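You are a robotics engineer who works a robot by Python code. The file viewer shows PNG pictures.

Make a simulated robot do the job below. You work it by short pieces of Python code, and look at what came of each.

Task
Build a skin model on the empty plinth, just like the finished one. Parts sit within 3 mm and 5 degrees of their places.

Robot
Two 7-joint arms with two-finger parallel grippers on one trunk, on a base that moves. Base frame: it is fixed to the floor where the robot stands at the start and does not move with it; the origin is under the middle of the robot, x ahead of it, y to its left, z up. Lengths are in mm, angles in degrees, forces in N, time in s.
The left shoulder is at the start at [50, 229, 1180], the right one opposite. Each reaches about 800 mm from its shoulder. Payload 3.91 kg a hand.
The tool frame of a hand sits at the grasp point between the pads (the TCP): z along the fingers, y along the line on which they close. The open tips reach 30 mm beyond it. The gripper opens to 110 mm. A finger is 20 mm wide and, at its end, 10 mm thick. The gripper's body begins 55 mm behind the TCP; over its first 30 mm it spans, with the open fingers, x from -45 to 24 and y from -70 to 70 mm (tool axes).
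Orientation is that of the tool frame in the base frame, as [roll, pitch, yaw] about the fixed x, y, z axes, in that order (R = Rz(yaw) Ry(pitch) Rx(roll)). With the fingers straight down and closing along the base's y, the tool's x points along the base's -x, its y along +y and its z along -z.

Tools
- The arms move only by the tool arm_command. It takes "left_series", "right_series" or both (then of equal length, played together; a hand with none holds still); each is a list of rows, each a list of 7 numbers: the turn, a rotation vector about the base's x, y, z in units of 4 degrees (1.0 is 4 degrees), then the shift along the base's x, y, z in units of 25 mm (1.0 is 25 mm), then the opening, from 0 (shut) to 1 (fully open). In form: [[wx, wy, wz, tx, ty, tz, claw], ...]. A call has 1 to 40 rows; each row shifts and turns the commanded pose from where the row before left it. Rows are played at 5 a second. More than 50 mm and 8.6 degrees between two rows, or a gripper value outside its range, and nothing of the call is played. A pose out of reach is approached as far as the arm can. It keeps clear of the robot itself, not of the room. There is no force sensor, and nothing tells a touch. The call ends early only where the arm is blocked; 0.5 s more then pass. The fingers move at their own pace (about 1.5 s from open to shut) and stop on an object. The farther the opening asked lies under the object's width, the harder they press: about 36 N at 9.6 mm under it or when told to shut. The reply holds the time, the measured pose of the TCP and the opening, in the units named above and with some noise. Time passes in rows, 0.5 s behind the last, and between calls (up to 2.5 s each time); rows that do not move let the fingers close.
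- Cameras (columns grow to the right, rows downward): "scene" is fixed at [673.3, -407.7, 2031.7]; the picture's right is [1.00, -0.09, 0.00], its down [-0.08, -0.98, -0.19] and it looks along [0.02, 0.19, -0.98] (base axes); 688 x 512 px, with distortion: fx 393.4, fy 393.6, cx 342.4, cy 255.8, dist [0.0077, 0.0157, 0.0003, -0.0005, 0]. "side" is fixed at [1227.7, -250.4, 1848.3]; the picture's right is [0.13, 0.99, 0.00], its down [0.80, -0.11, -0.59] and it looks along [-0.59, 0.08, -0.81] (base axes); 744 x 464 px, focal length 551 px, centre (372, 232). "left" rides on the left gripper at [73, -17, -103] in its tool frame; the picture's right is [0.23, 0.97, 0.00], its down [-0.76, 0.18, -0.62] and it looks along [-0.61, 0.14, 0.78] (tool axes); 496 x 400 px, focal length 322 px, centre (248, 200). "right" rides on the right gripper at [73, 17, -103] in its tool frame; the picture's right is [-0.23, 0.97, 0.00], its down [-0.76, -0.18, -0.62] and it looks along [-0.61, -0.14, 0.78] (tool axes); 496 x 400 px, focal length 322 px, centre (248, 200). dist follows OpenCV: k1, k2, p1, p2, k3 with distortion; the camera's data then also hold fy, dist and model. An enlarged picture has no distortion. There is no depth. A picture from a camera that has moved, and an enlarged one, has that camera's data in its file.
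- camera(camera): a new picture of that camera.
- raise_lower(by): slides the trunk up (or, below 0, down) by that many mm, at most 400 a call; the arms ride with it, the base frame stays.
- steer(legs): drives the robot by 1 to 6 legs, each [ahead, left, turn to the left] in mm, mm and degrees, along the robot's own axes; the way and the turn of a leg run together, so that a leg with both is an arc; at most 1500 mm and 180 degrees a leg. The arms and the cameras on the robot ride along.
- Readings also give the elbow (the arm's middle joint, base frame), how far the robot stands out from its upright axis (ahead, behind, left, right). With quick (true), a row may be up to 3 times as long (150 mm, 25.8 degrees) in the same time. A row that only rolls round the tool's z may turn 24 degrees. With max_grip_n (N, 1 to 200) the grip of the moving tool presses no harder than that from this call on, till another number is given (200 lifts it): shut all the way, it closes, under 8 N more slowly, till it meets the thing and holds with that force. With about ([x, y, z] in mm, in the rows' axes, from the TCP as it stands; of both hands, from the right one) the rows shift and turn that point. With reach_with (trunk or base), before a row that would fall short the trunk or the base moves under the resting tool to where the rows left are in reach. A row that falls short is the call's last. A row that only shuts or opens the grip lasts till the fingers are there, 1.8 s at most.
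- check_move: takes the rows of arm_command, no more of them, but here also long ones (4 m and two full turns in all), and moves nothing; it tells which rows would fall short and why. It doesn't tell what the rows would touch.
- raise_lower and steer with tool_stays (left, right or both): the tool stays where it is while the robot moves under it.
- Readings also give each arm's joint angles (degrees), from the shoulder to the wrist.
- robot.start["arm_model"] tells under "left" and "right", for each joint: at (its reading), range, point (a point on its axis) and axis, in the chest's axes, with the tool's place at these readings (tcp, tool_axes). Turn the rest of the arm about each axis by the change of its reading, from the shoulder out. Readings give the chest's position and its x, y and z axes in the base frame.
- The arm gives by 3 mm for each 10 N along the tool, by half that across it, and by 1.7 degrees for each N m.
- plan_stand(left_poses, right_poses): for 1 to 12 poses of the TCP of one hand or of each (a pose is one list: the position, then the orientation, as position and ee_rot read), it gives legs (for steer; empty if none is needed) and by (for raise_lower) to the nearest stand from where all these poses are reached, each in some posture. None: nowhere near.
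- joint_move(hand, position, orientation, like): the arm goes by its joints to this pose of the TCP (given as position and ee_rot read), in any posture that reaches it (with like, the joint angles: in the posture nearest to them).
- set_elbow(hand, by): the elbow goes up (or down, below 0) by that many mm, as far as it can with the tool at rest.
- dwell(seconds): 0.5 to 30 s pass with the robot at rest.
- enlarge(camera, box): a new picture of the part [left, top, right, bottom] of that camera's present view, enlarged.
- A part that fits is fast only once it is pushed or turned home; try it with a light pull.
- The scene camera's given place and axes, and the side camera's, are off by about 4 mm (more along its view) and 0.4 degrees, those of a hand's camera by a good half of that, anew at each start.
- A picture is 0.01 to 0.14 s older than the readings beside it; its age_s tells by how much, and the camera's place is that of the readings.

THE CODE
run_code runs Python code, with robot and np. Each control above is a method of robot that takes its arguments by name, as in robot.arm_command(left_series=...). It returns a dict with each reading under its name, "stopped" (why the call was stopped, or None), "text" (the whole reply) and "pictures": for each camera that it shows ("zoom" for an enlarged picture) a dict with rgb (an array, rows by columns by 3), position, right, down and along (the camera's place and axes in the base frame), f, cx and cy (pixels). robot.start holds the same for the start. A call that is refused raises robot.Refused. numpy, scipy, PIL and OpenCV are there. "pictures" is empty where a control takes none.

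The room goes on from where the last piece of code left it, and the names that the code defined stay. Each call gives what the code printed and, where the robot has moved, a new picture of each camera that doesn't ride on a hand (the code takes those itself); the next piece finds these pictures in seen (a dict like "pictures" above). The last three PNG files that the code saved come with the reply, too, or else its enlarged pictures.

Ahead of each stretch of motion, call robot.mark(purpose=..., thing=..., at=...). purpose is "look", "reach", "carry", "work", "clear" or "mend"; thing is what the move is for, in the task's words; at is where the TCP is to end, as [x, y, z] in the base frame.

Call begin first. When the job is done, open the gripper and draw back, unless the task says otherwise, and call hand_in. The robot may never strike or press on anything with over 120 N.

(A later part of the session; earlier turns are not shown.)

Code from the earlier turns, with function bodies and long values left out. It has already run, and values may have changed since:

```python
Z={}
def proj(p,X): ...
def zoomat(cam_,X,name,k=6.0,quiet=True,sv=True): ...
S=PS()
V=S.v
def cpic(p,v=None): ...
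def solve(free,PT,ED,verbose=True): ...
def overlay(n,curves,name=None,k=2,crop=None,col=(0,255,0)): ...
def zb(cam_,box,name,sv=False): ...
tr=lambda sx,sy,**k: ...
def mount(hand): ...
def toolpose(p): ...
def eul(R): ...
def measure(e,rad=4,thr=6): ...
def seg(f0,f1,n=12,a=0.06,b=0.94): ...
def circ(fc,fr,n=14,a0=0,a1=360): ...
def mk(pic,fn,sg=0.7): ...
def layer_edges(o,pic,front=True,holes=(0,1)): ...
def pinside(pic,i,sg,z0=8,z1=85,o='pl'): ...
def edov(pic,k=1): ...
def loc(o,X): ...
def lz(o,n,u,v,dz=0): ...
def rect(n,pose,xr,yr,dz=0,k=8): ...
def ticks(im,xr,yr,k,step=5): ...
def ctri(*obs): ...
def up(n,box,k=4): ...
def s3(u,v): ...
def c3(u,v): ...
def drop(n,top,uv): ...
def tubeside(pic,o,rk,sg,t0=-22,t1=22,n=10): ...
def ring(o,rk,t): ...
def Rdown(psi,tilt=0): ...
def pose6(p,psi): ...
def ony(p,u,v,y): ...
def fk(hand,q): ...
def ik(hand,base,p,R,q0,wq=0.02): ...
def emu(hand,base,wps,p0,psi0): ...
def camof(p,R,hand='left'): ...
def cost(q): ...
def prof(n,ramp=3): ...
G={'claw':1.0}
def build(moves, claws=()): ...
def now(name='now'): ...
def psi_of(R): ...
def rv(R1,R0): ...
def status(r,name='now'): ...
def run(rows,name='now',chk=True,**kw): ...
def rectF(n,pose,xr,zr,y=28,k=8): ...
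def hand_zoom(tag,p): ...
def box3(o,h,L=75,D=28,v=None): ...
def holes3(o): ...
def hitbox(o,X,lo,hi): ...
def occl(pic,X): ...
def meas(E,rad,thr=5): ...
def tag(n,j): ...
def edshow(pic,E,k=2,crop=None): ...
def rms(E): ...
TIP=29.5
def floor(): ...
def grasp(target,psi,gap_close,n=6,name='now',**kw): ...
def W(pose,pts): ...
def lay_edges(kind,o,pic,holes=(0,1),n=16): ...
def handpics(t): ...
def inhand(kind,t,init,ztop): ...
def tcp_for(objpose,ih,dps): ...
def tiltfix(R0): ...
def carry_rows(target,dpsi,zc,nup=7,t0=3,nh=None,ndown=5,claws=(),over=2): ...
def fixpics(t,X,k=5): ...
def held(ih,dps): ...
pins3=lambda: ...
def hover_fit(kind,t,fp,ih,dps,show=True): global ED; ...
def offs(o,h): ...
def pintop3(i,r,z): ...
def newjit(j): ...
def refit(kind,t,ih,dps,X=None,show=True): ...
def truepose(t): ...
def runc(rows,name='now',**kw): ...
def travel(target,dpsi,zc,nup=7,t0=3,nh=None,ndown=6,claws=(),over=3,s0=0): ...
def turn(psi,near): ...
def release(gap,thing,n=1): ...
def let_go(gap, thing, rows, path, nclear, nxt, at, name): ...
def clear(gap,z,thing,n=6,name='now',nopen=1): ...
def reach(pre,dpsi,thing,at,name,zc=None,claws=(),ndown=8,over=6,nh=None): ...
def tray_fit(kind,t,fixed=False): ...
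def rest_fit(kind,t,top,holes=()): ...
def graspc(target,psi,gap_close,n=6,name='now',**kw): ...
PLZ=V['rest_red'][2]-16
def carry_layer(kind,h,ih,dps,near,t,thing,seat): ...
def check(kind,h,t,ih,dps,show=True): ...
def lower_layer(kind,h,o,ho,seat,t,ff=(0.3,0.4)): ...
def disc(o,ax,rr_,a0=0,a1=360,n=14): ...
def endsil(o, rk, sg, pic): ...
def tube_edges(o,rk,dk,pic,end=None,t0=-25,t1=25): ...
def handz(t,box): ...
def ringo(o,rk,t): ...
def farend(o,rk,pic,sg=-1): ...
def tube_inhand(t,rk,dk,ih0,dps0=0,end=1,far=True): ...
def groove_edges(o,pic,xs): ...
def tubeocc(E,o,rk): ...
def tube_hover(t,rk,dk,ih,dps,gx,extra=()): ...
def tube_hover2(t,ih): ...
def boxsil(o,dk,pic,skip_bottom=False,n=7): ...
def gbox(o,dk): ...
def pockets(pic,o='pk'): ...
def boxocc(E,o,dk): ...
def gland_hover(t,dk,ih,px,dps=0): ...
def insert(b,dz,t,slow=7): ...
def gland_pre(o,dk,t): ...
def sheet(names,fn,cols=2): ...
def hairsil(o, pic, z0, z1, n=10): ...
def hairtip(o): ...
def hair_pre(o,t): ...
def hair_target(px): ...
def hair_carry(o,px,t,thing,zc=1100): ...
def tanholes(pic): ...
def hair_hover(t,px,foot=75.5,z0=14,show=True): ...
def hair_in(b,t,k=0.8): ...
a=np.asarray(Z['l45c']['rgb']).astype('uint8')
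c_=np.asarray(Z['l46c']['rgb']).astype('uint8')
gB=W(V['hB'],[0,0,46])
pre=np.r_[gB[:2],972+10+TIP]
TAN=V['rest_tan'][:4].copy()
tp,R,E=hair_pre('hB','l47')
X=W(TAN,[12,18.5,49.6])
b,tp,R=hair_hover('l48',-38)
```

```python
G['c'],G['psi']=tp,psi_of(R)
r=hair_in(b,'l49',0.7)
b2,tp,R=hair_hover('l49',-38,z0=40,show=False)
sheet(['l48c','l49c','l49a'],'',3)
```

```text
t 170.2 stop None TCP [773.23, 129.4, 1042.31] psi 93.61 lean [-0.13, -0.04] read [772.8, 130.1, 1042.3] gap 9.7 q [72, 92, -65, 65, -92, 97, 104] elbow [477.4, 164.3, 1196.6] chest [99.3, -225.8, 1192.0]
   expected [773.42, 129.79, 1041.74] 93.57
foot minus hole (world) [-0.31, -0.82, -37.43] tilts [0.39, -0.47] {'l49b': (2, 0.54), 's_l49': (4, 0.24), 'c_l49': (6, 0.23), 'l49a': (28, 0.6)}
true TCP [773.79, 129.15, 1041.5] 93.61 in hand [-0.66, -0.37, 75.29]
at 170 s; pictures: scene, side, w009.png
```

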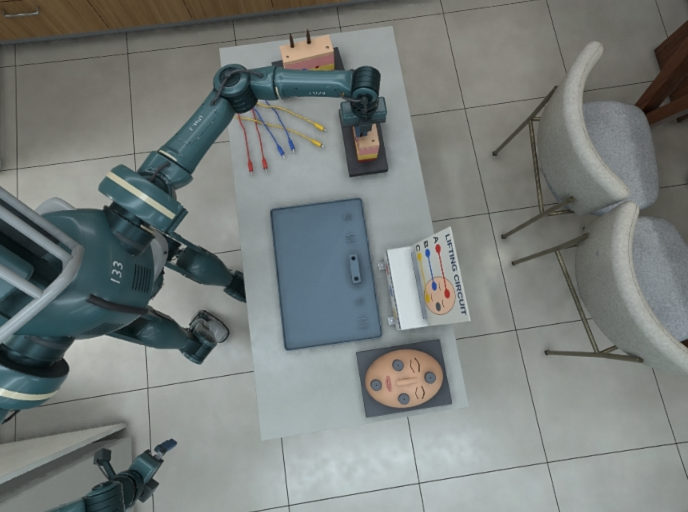

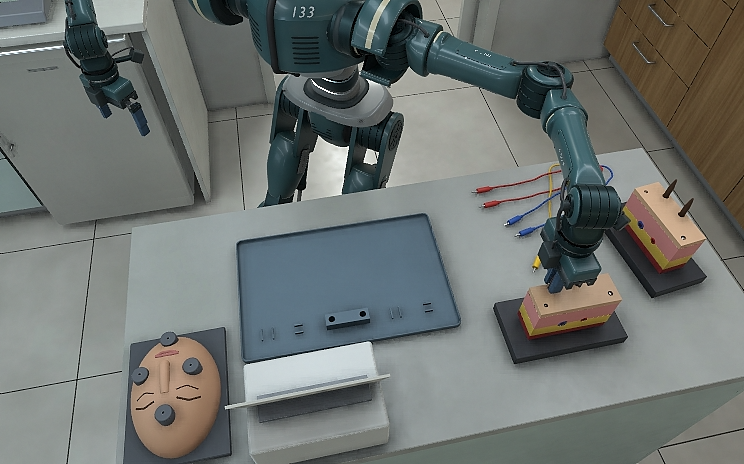

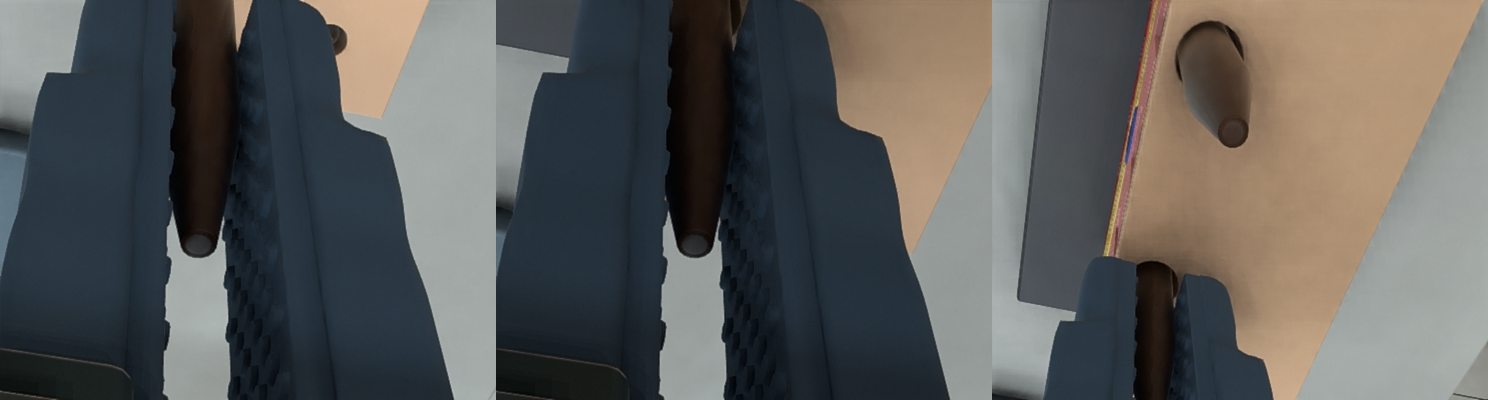

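```python
G['c'],G['psi']=tp,psi_of(R)
end=np.array([625,140,1105.]); d=end-G['c']
rows=build([(2,5,[0,0,d[2]],None),(6,11,[d[0],d[1],0],[0,0,68])],[(0,2,24),(6,8,110)])
print((G['c']+np.cumsum(rows[:,3:6],0)*25)[4:10])
robot.mark(purpose='clear',thing='finished new skin model',at=end.tolist())
r=runc(rows,'l50')
uv=proj(cpic(Z['l50']),W(TAN,[0,28,-30])); print(uv)
zb('left',[uv[0]-110,max(0,uv[1]-89),uv[0]+110,max(0,uv[1]-89)+177],'l50a')
zoomat('side',W(TAN,[0,0,-15]),'s_f2',k=4.5,sv=False); zoomat('scene',W(TAN,[0,0,-15]),'c_f2',sv=False)
sheet(['s_f2','c_f2','l50',np.asarray(Z['l50a']['rgb']).astype('uint8')[::-1,::-1].copy()],'')
```

```text
[[ 773.8  129.1 1084.6]
 [ 773.8  129.1 1101.1]
 [ 771.4  129.3 1105. ]
 [ 760.9  130.1 1105. ]
 [ 743.9  131.3 1105. ]
 [ 726.1  132.6 1105. ]]
t 174.8 stop None TCP [626.44, 139.99, 1103.99] psi 161.62 lean [-0.24, -0.0] read [624.5, 141.5, 1103.3] gap 109.9 q [38, 134, -57, 101, -58, 76, 173] elbow [337.6, 181.1, 1360.6] chest [99.4, -225.6, 1191.6]
   expected [625.0, 140.0, 1105.0] 161.61
[290.3 221.2]
at 175 s; pictures: scene, side, w010.png
```

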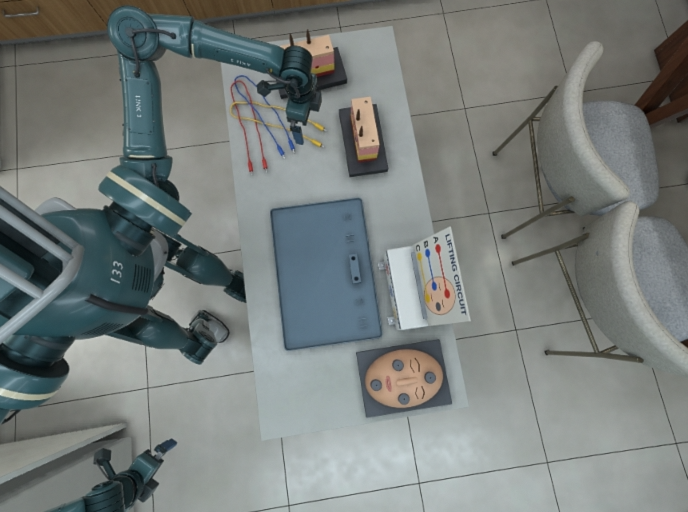

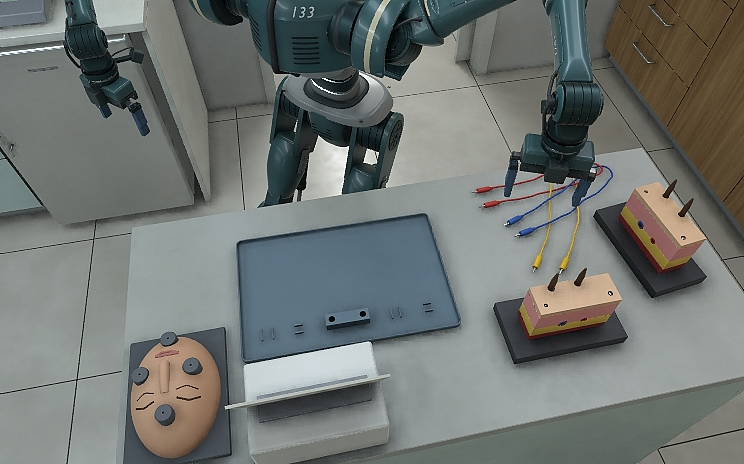

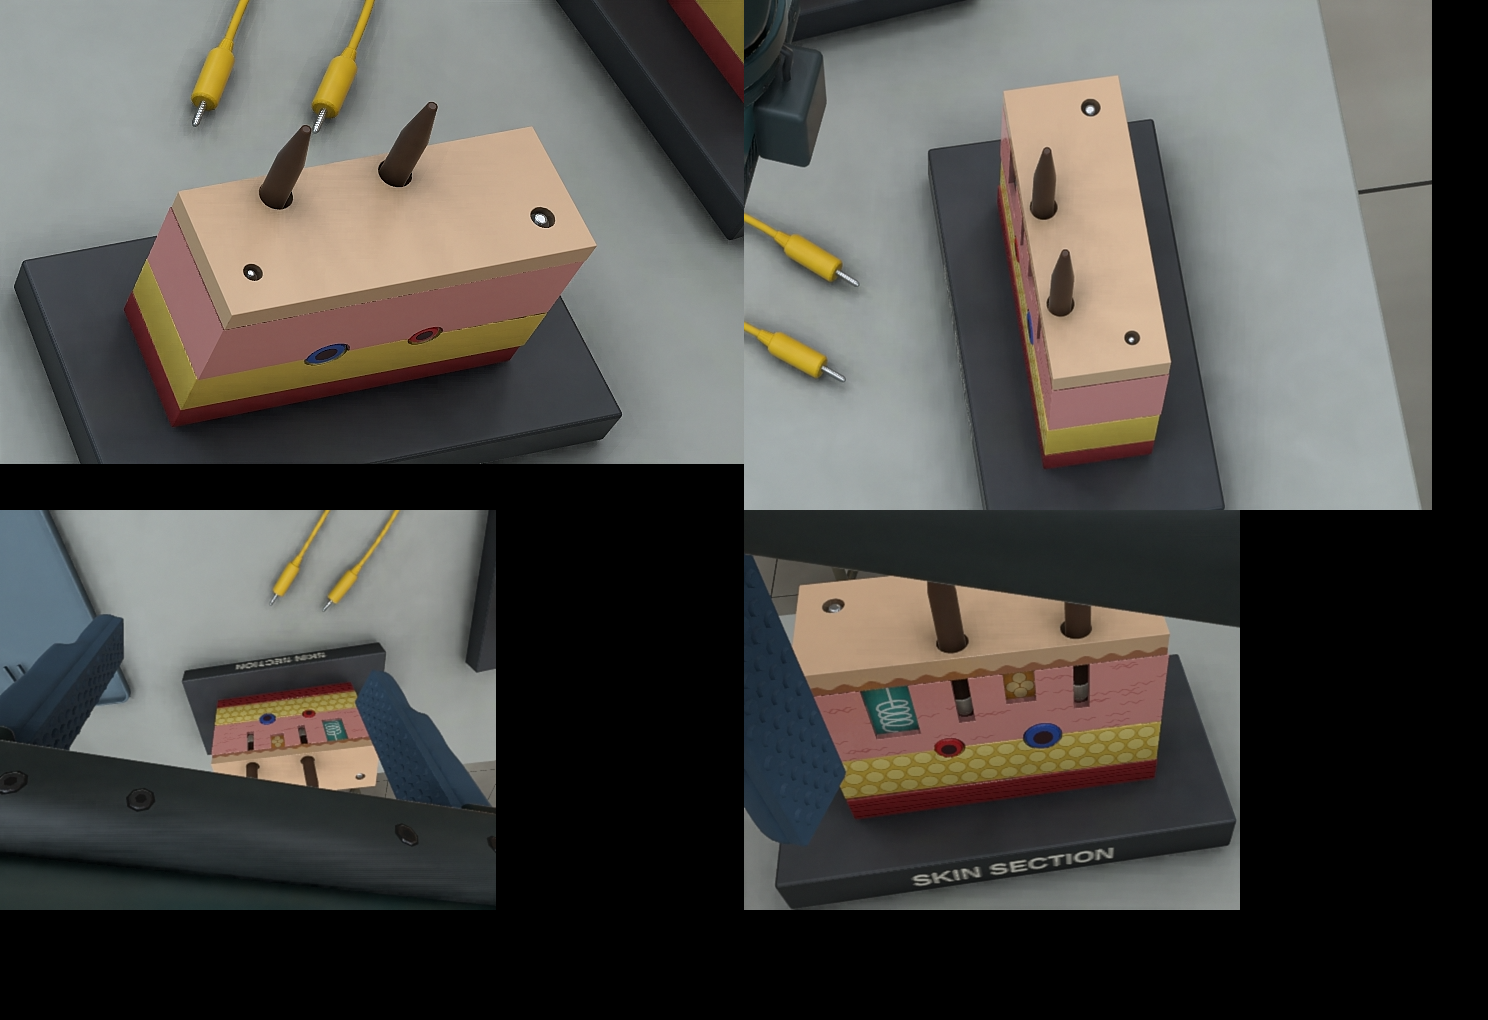

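```python
Et,fp=rest_fit('tan','r10',PLZ+98,(0,1))
for n in('s_f2','c_f2'): Z[n].pop('tool',None)
for nm,obs,ref in(('hair near',[('s_f2',306,129),('c_f2',1065-744,253)],[-38,18.5,49.6]),('hair far',[('s_f2',432,105.5),('c_f2',1047-744,151)],[12,18.5,49.6])):
    X,e=ctri(*obs); print(nm,loc('pl',X)-[0,0,98]-ref,e)
for nm,gx,dk in(('blue',-20,'dB'),('red',22,'dR')):
    S.add('ft',[*W(V['pl'],[gx,0,43.4]),V['pl'][3]-90],[2,2,2,.3]); Z['l50a']['jit']=None
    E=[mk('s_r10',disc('ft',lambda v:28.2,lambda v:v[dk][1]))]; Z['s_r10'].pop('tool',None)
    S.pr['ft'][1][2]=.2
    for rad in(4,2): meas(E,rad); solve(['ft'],[],E,False)
    print(nm,'tube off by',loc('pl',V['ft'][:3])-[gx,0,44],rms(E))
for k in('red','yel','pink','tan'): print(k,loc('pl',V['rest_'+k][:3]),round(V['rest_'+k][3]-V['pl'][3],2))
zb('left',[215,175,375,304],'l50b')
A_=rectF('l50b',V['rest_tan'][:4],(-60,80),(-100,10),k=5); B_=rectF('l1b',V['fin'],(-60,80),(-100,10),k=5)
a=np.asarray(robot.start['pictures']['side']['rgb']).astype(int); b=np.asarray(robot.camera(camera='side')['pictures']['side']['rgb']).astype(int)
d=np.clip(np.abs(a-b).max(2)*3,0,255).astype('uint8')
sheet([A_,B_,np.dstack([d]*3)],'',2)
```

```text
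tan rests at [789.54, 168.51, 1003.67, 93.92, -0.24, 0.0] local [0.31, -0.19, 98.04] {'s_r10': (71, 0.18), 'c_r10': (72, 0.2)}
hair near [-0.5  0.2 -1.3] [0.1, 0.1]
hair far [ 0.3  0.3 -1. ] [0.1, 0.1]
blue tube off by [-0.2  0.7 -0.6] {'s_r10': (12, 0.17)}
red tube off by [-0.1  0.6 -0.6] {'s_r10': (14, 0.36)}
red [-0.6  0.5 16.1] 0.17
yel [-0.3 -0.2 44.1] -0.33
pink [ 0.  -0.1 86.2] -0.03
tan [ 0.3 -0.2 98. ] 0.05
at 175 s; pictures: w011.png
```

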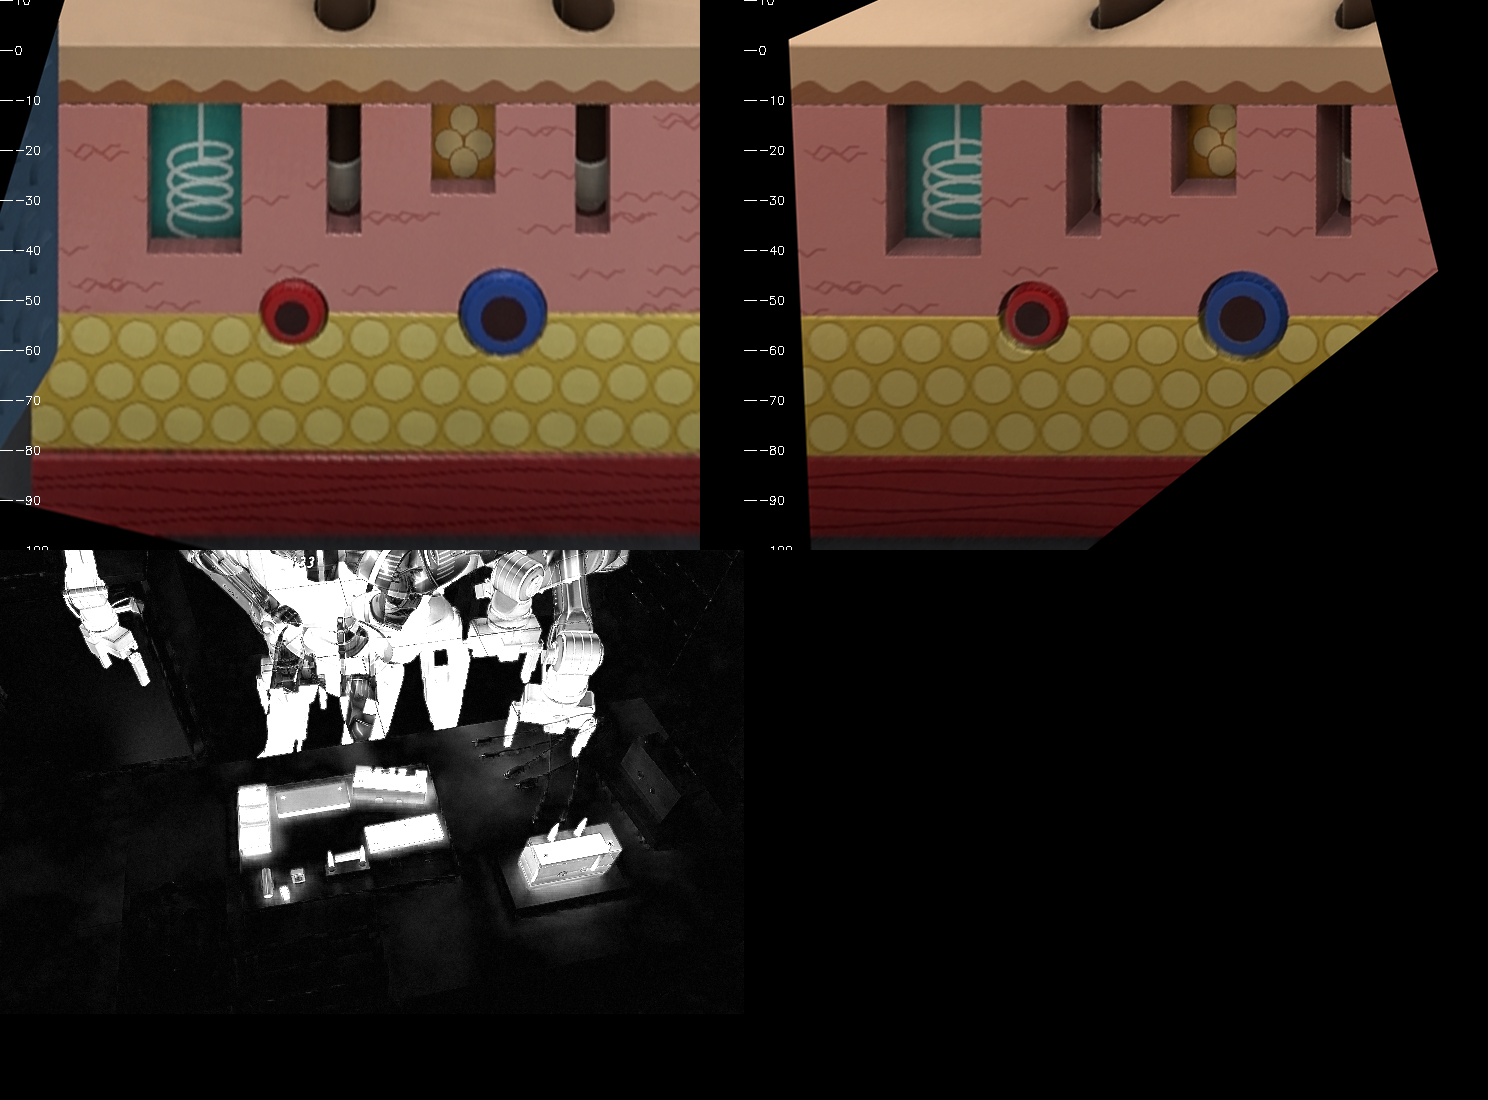

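Request:
hand_in()

```text
Handed in.
```

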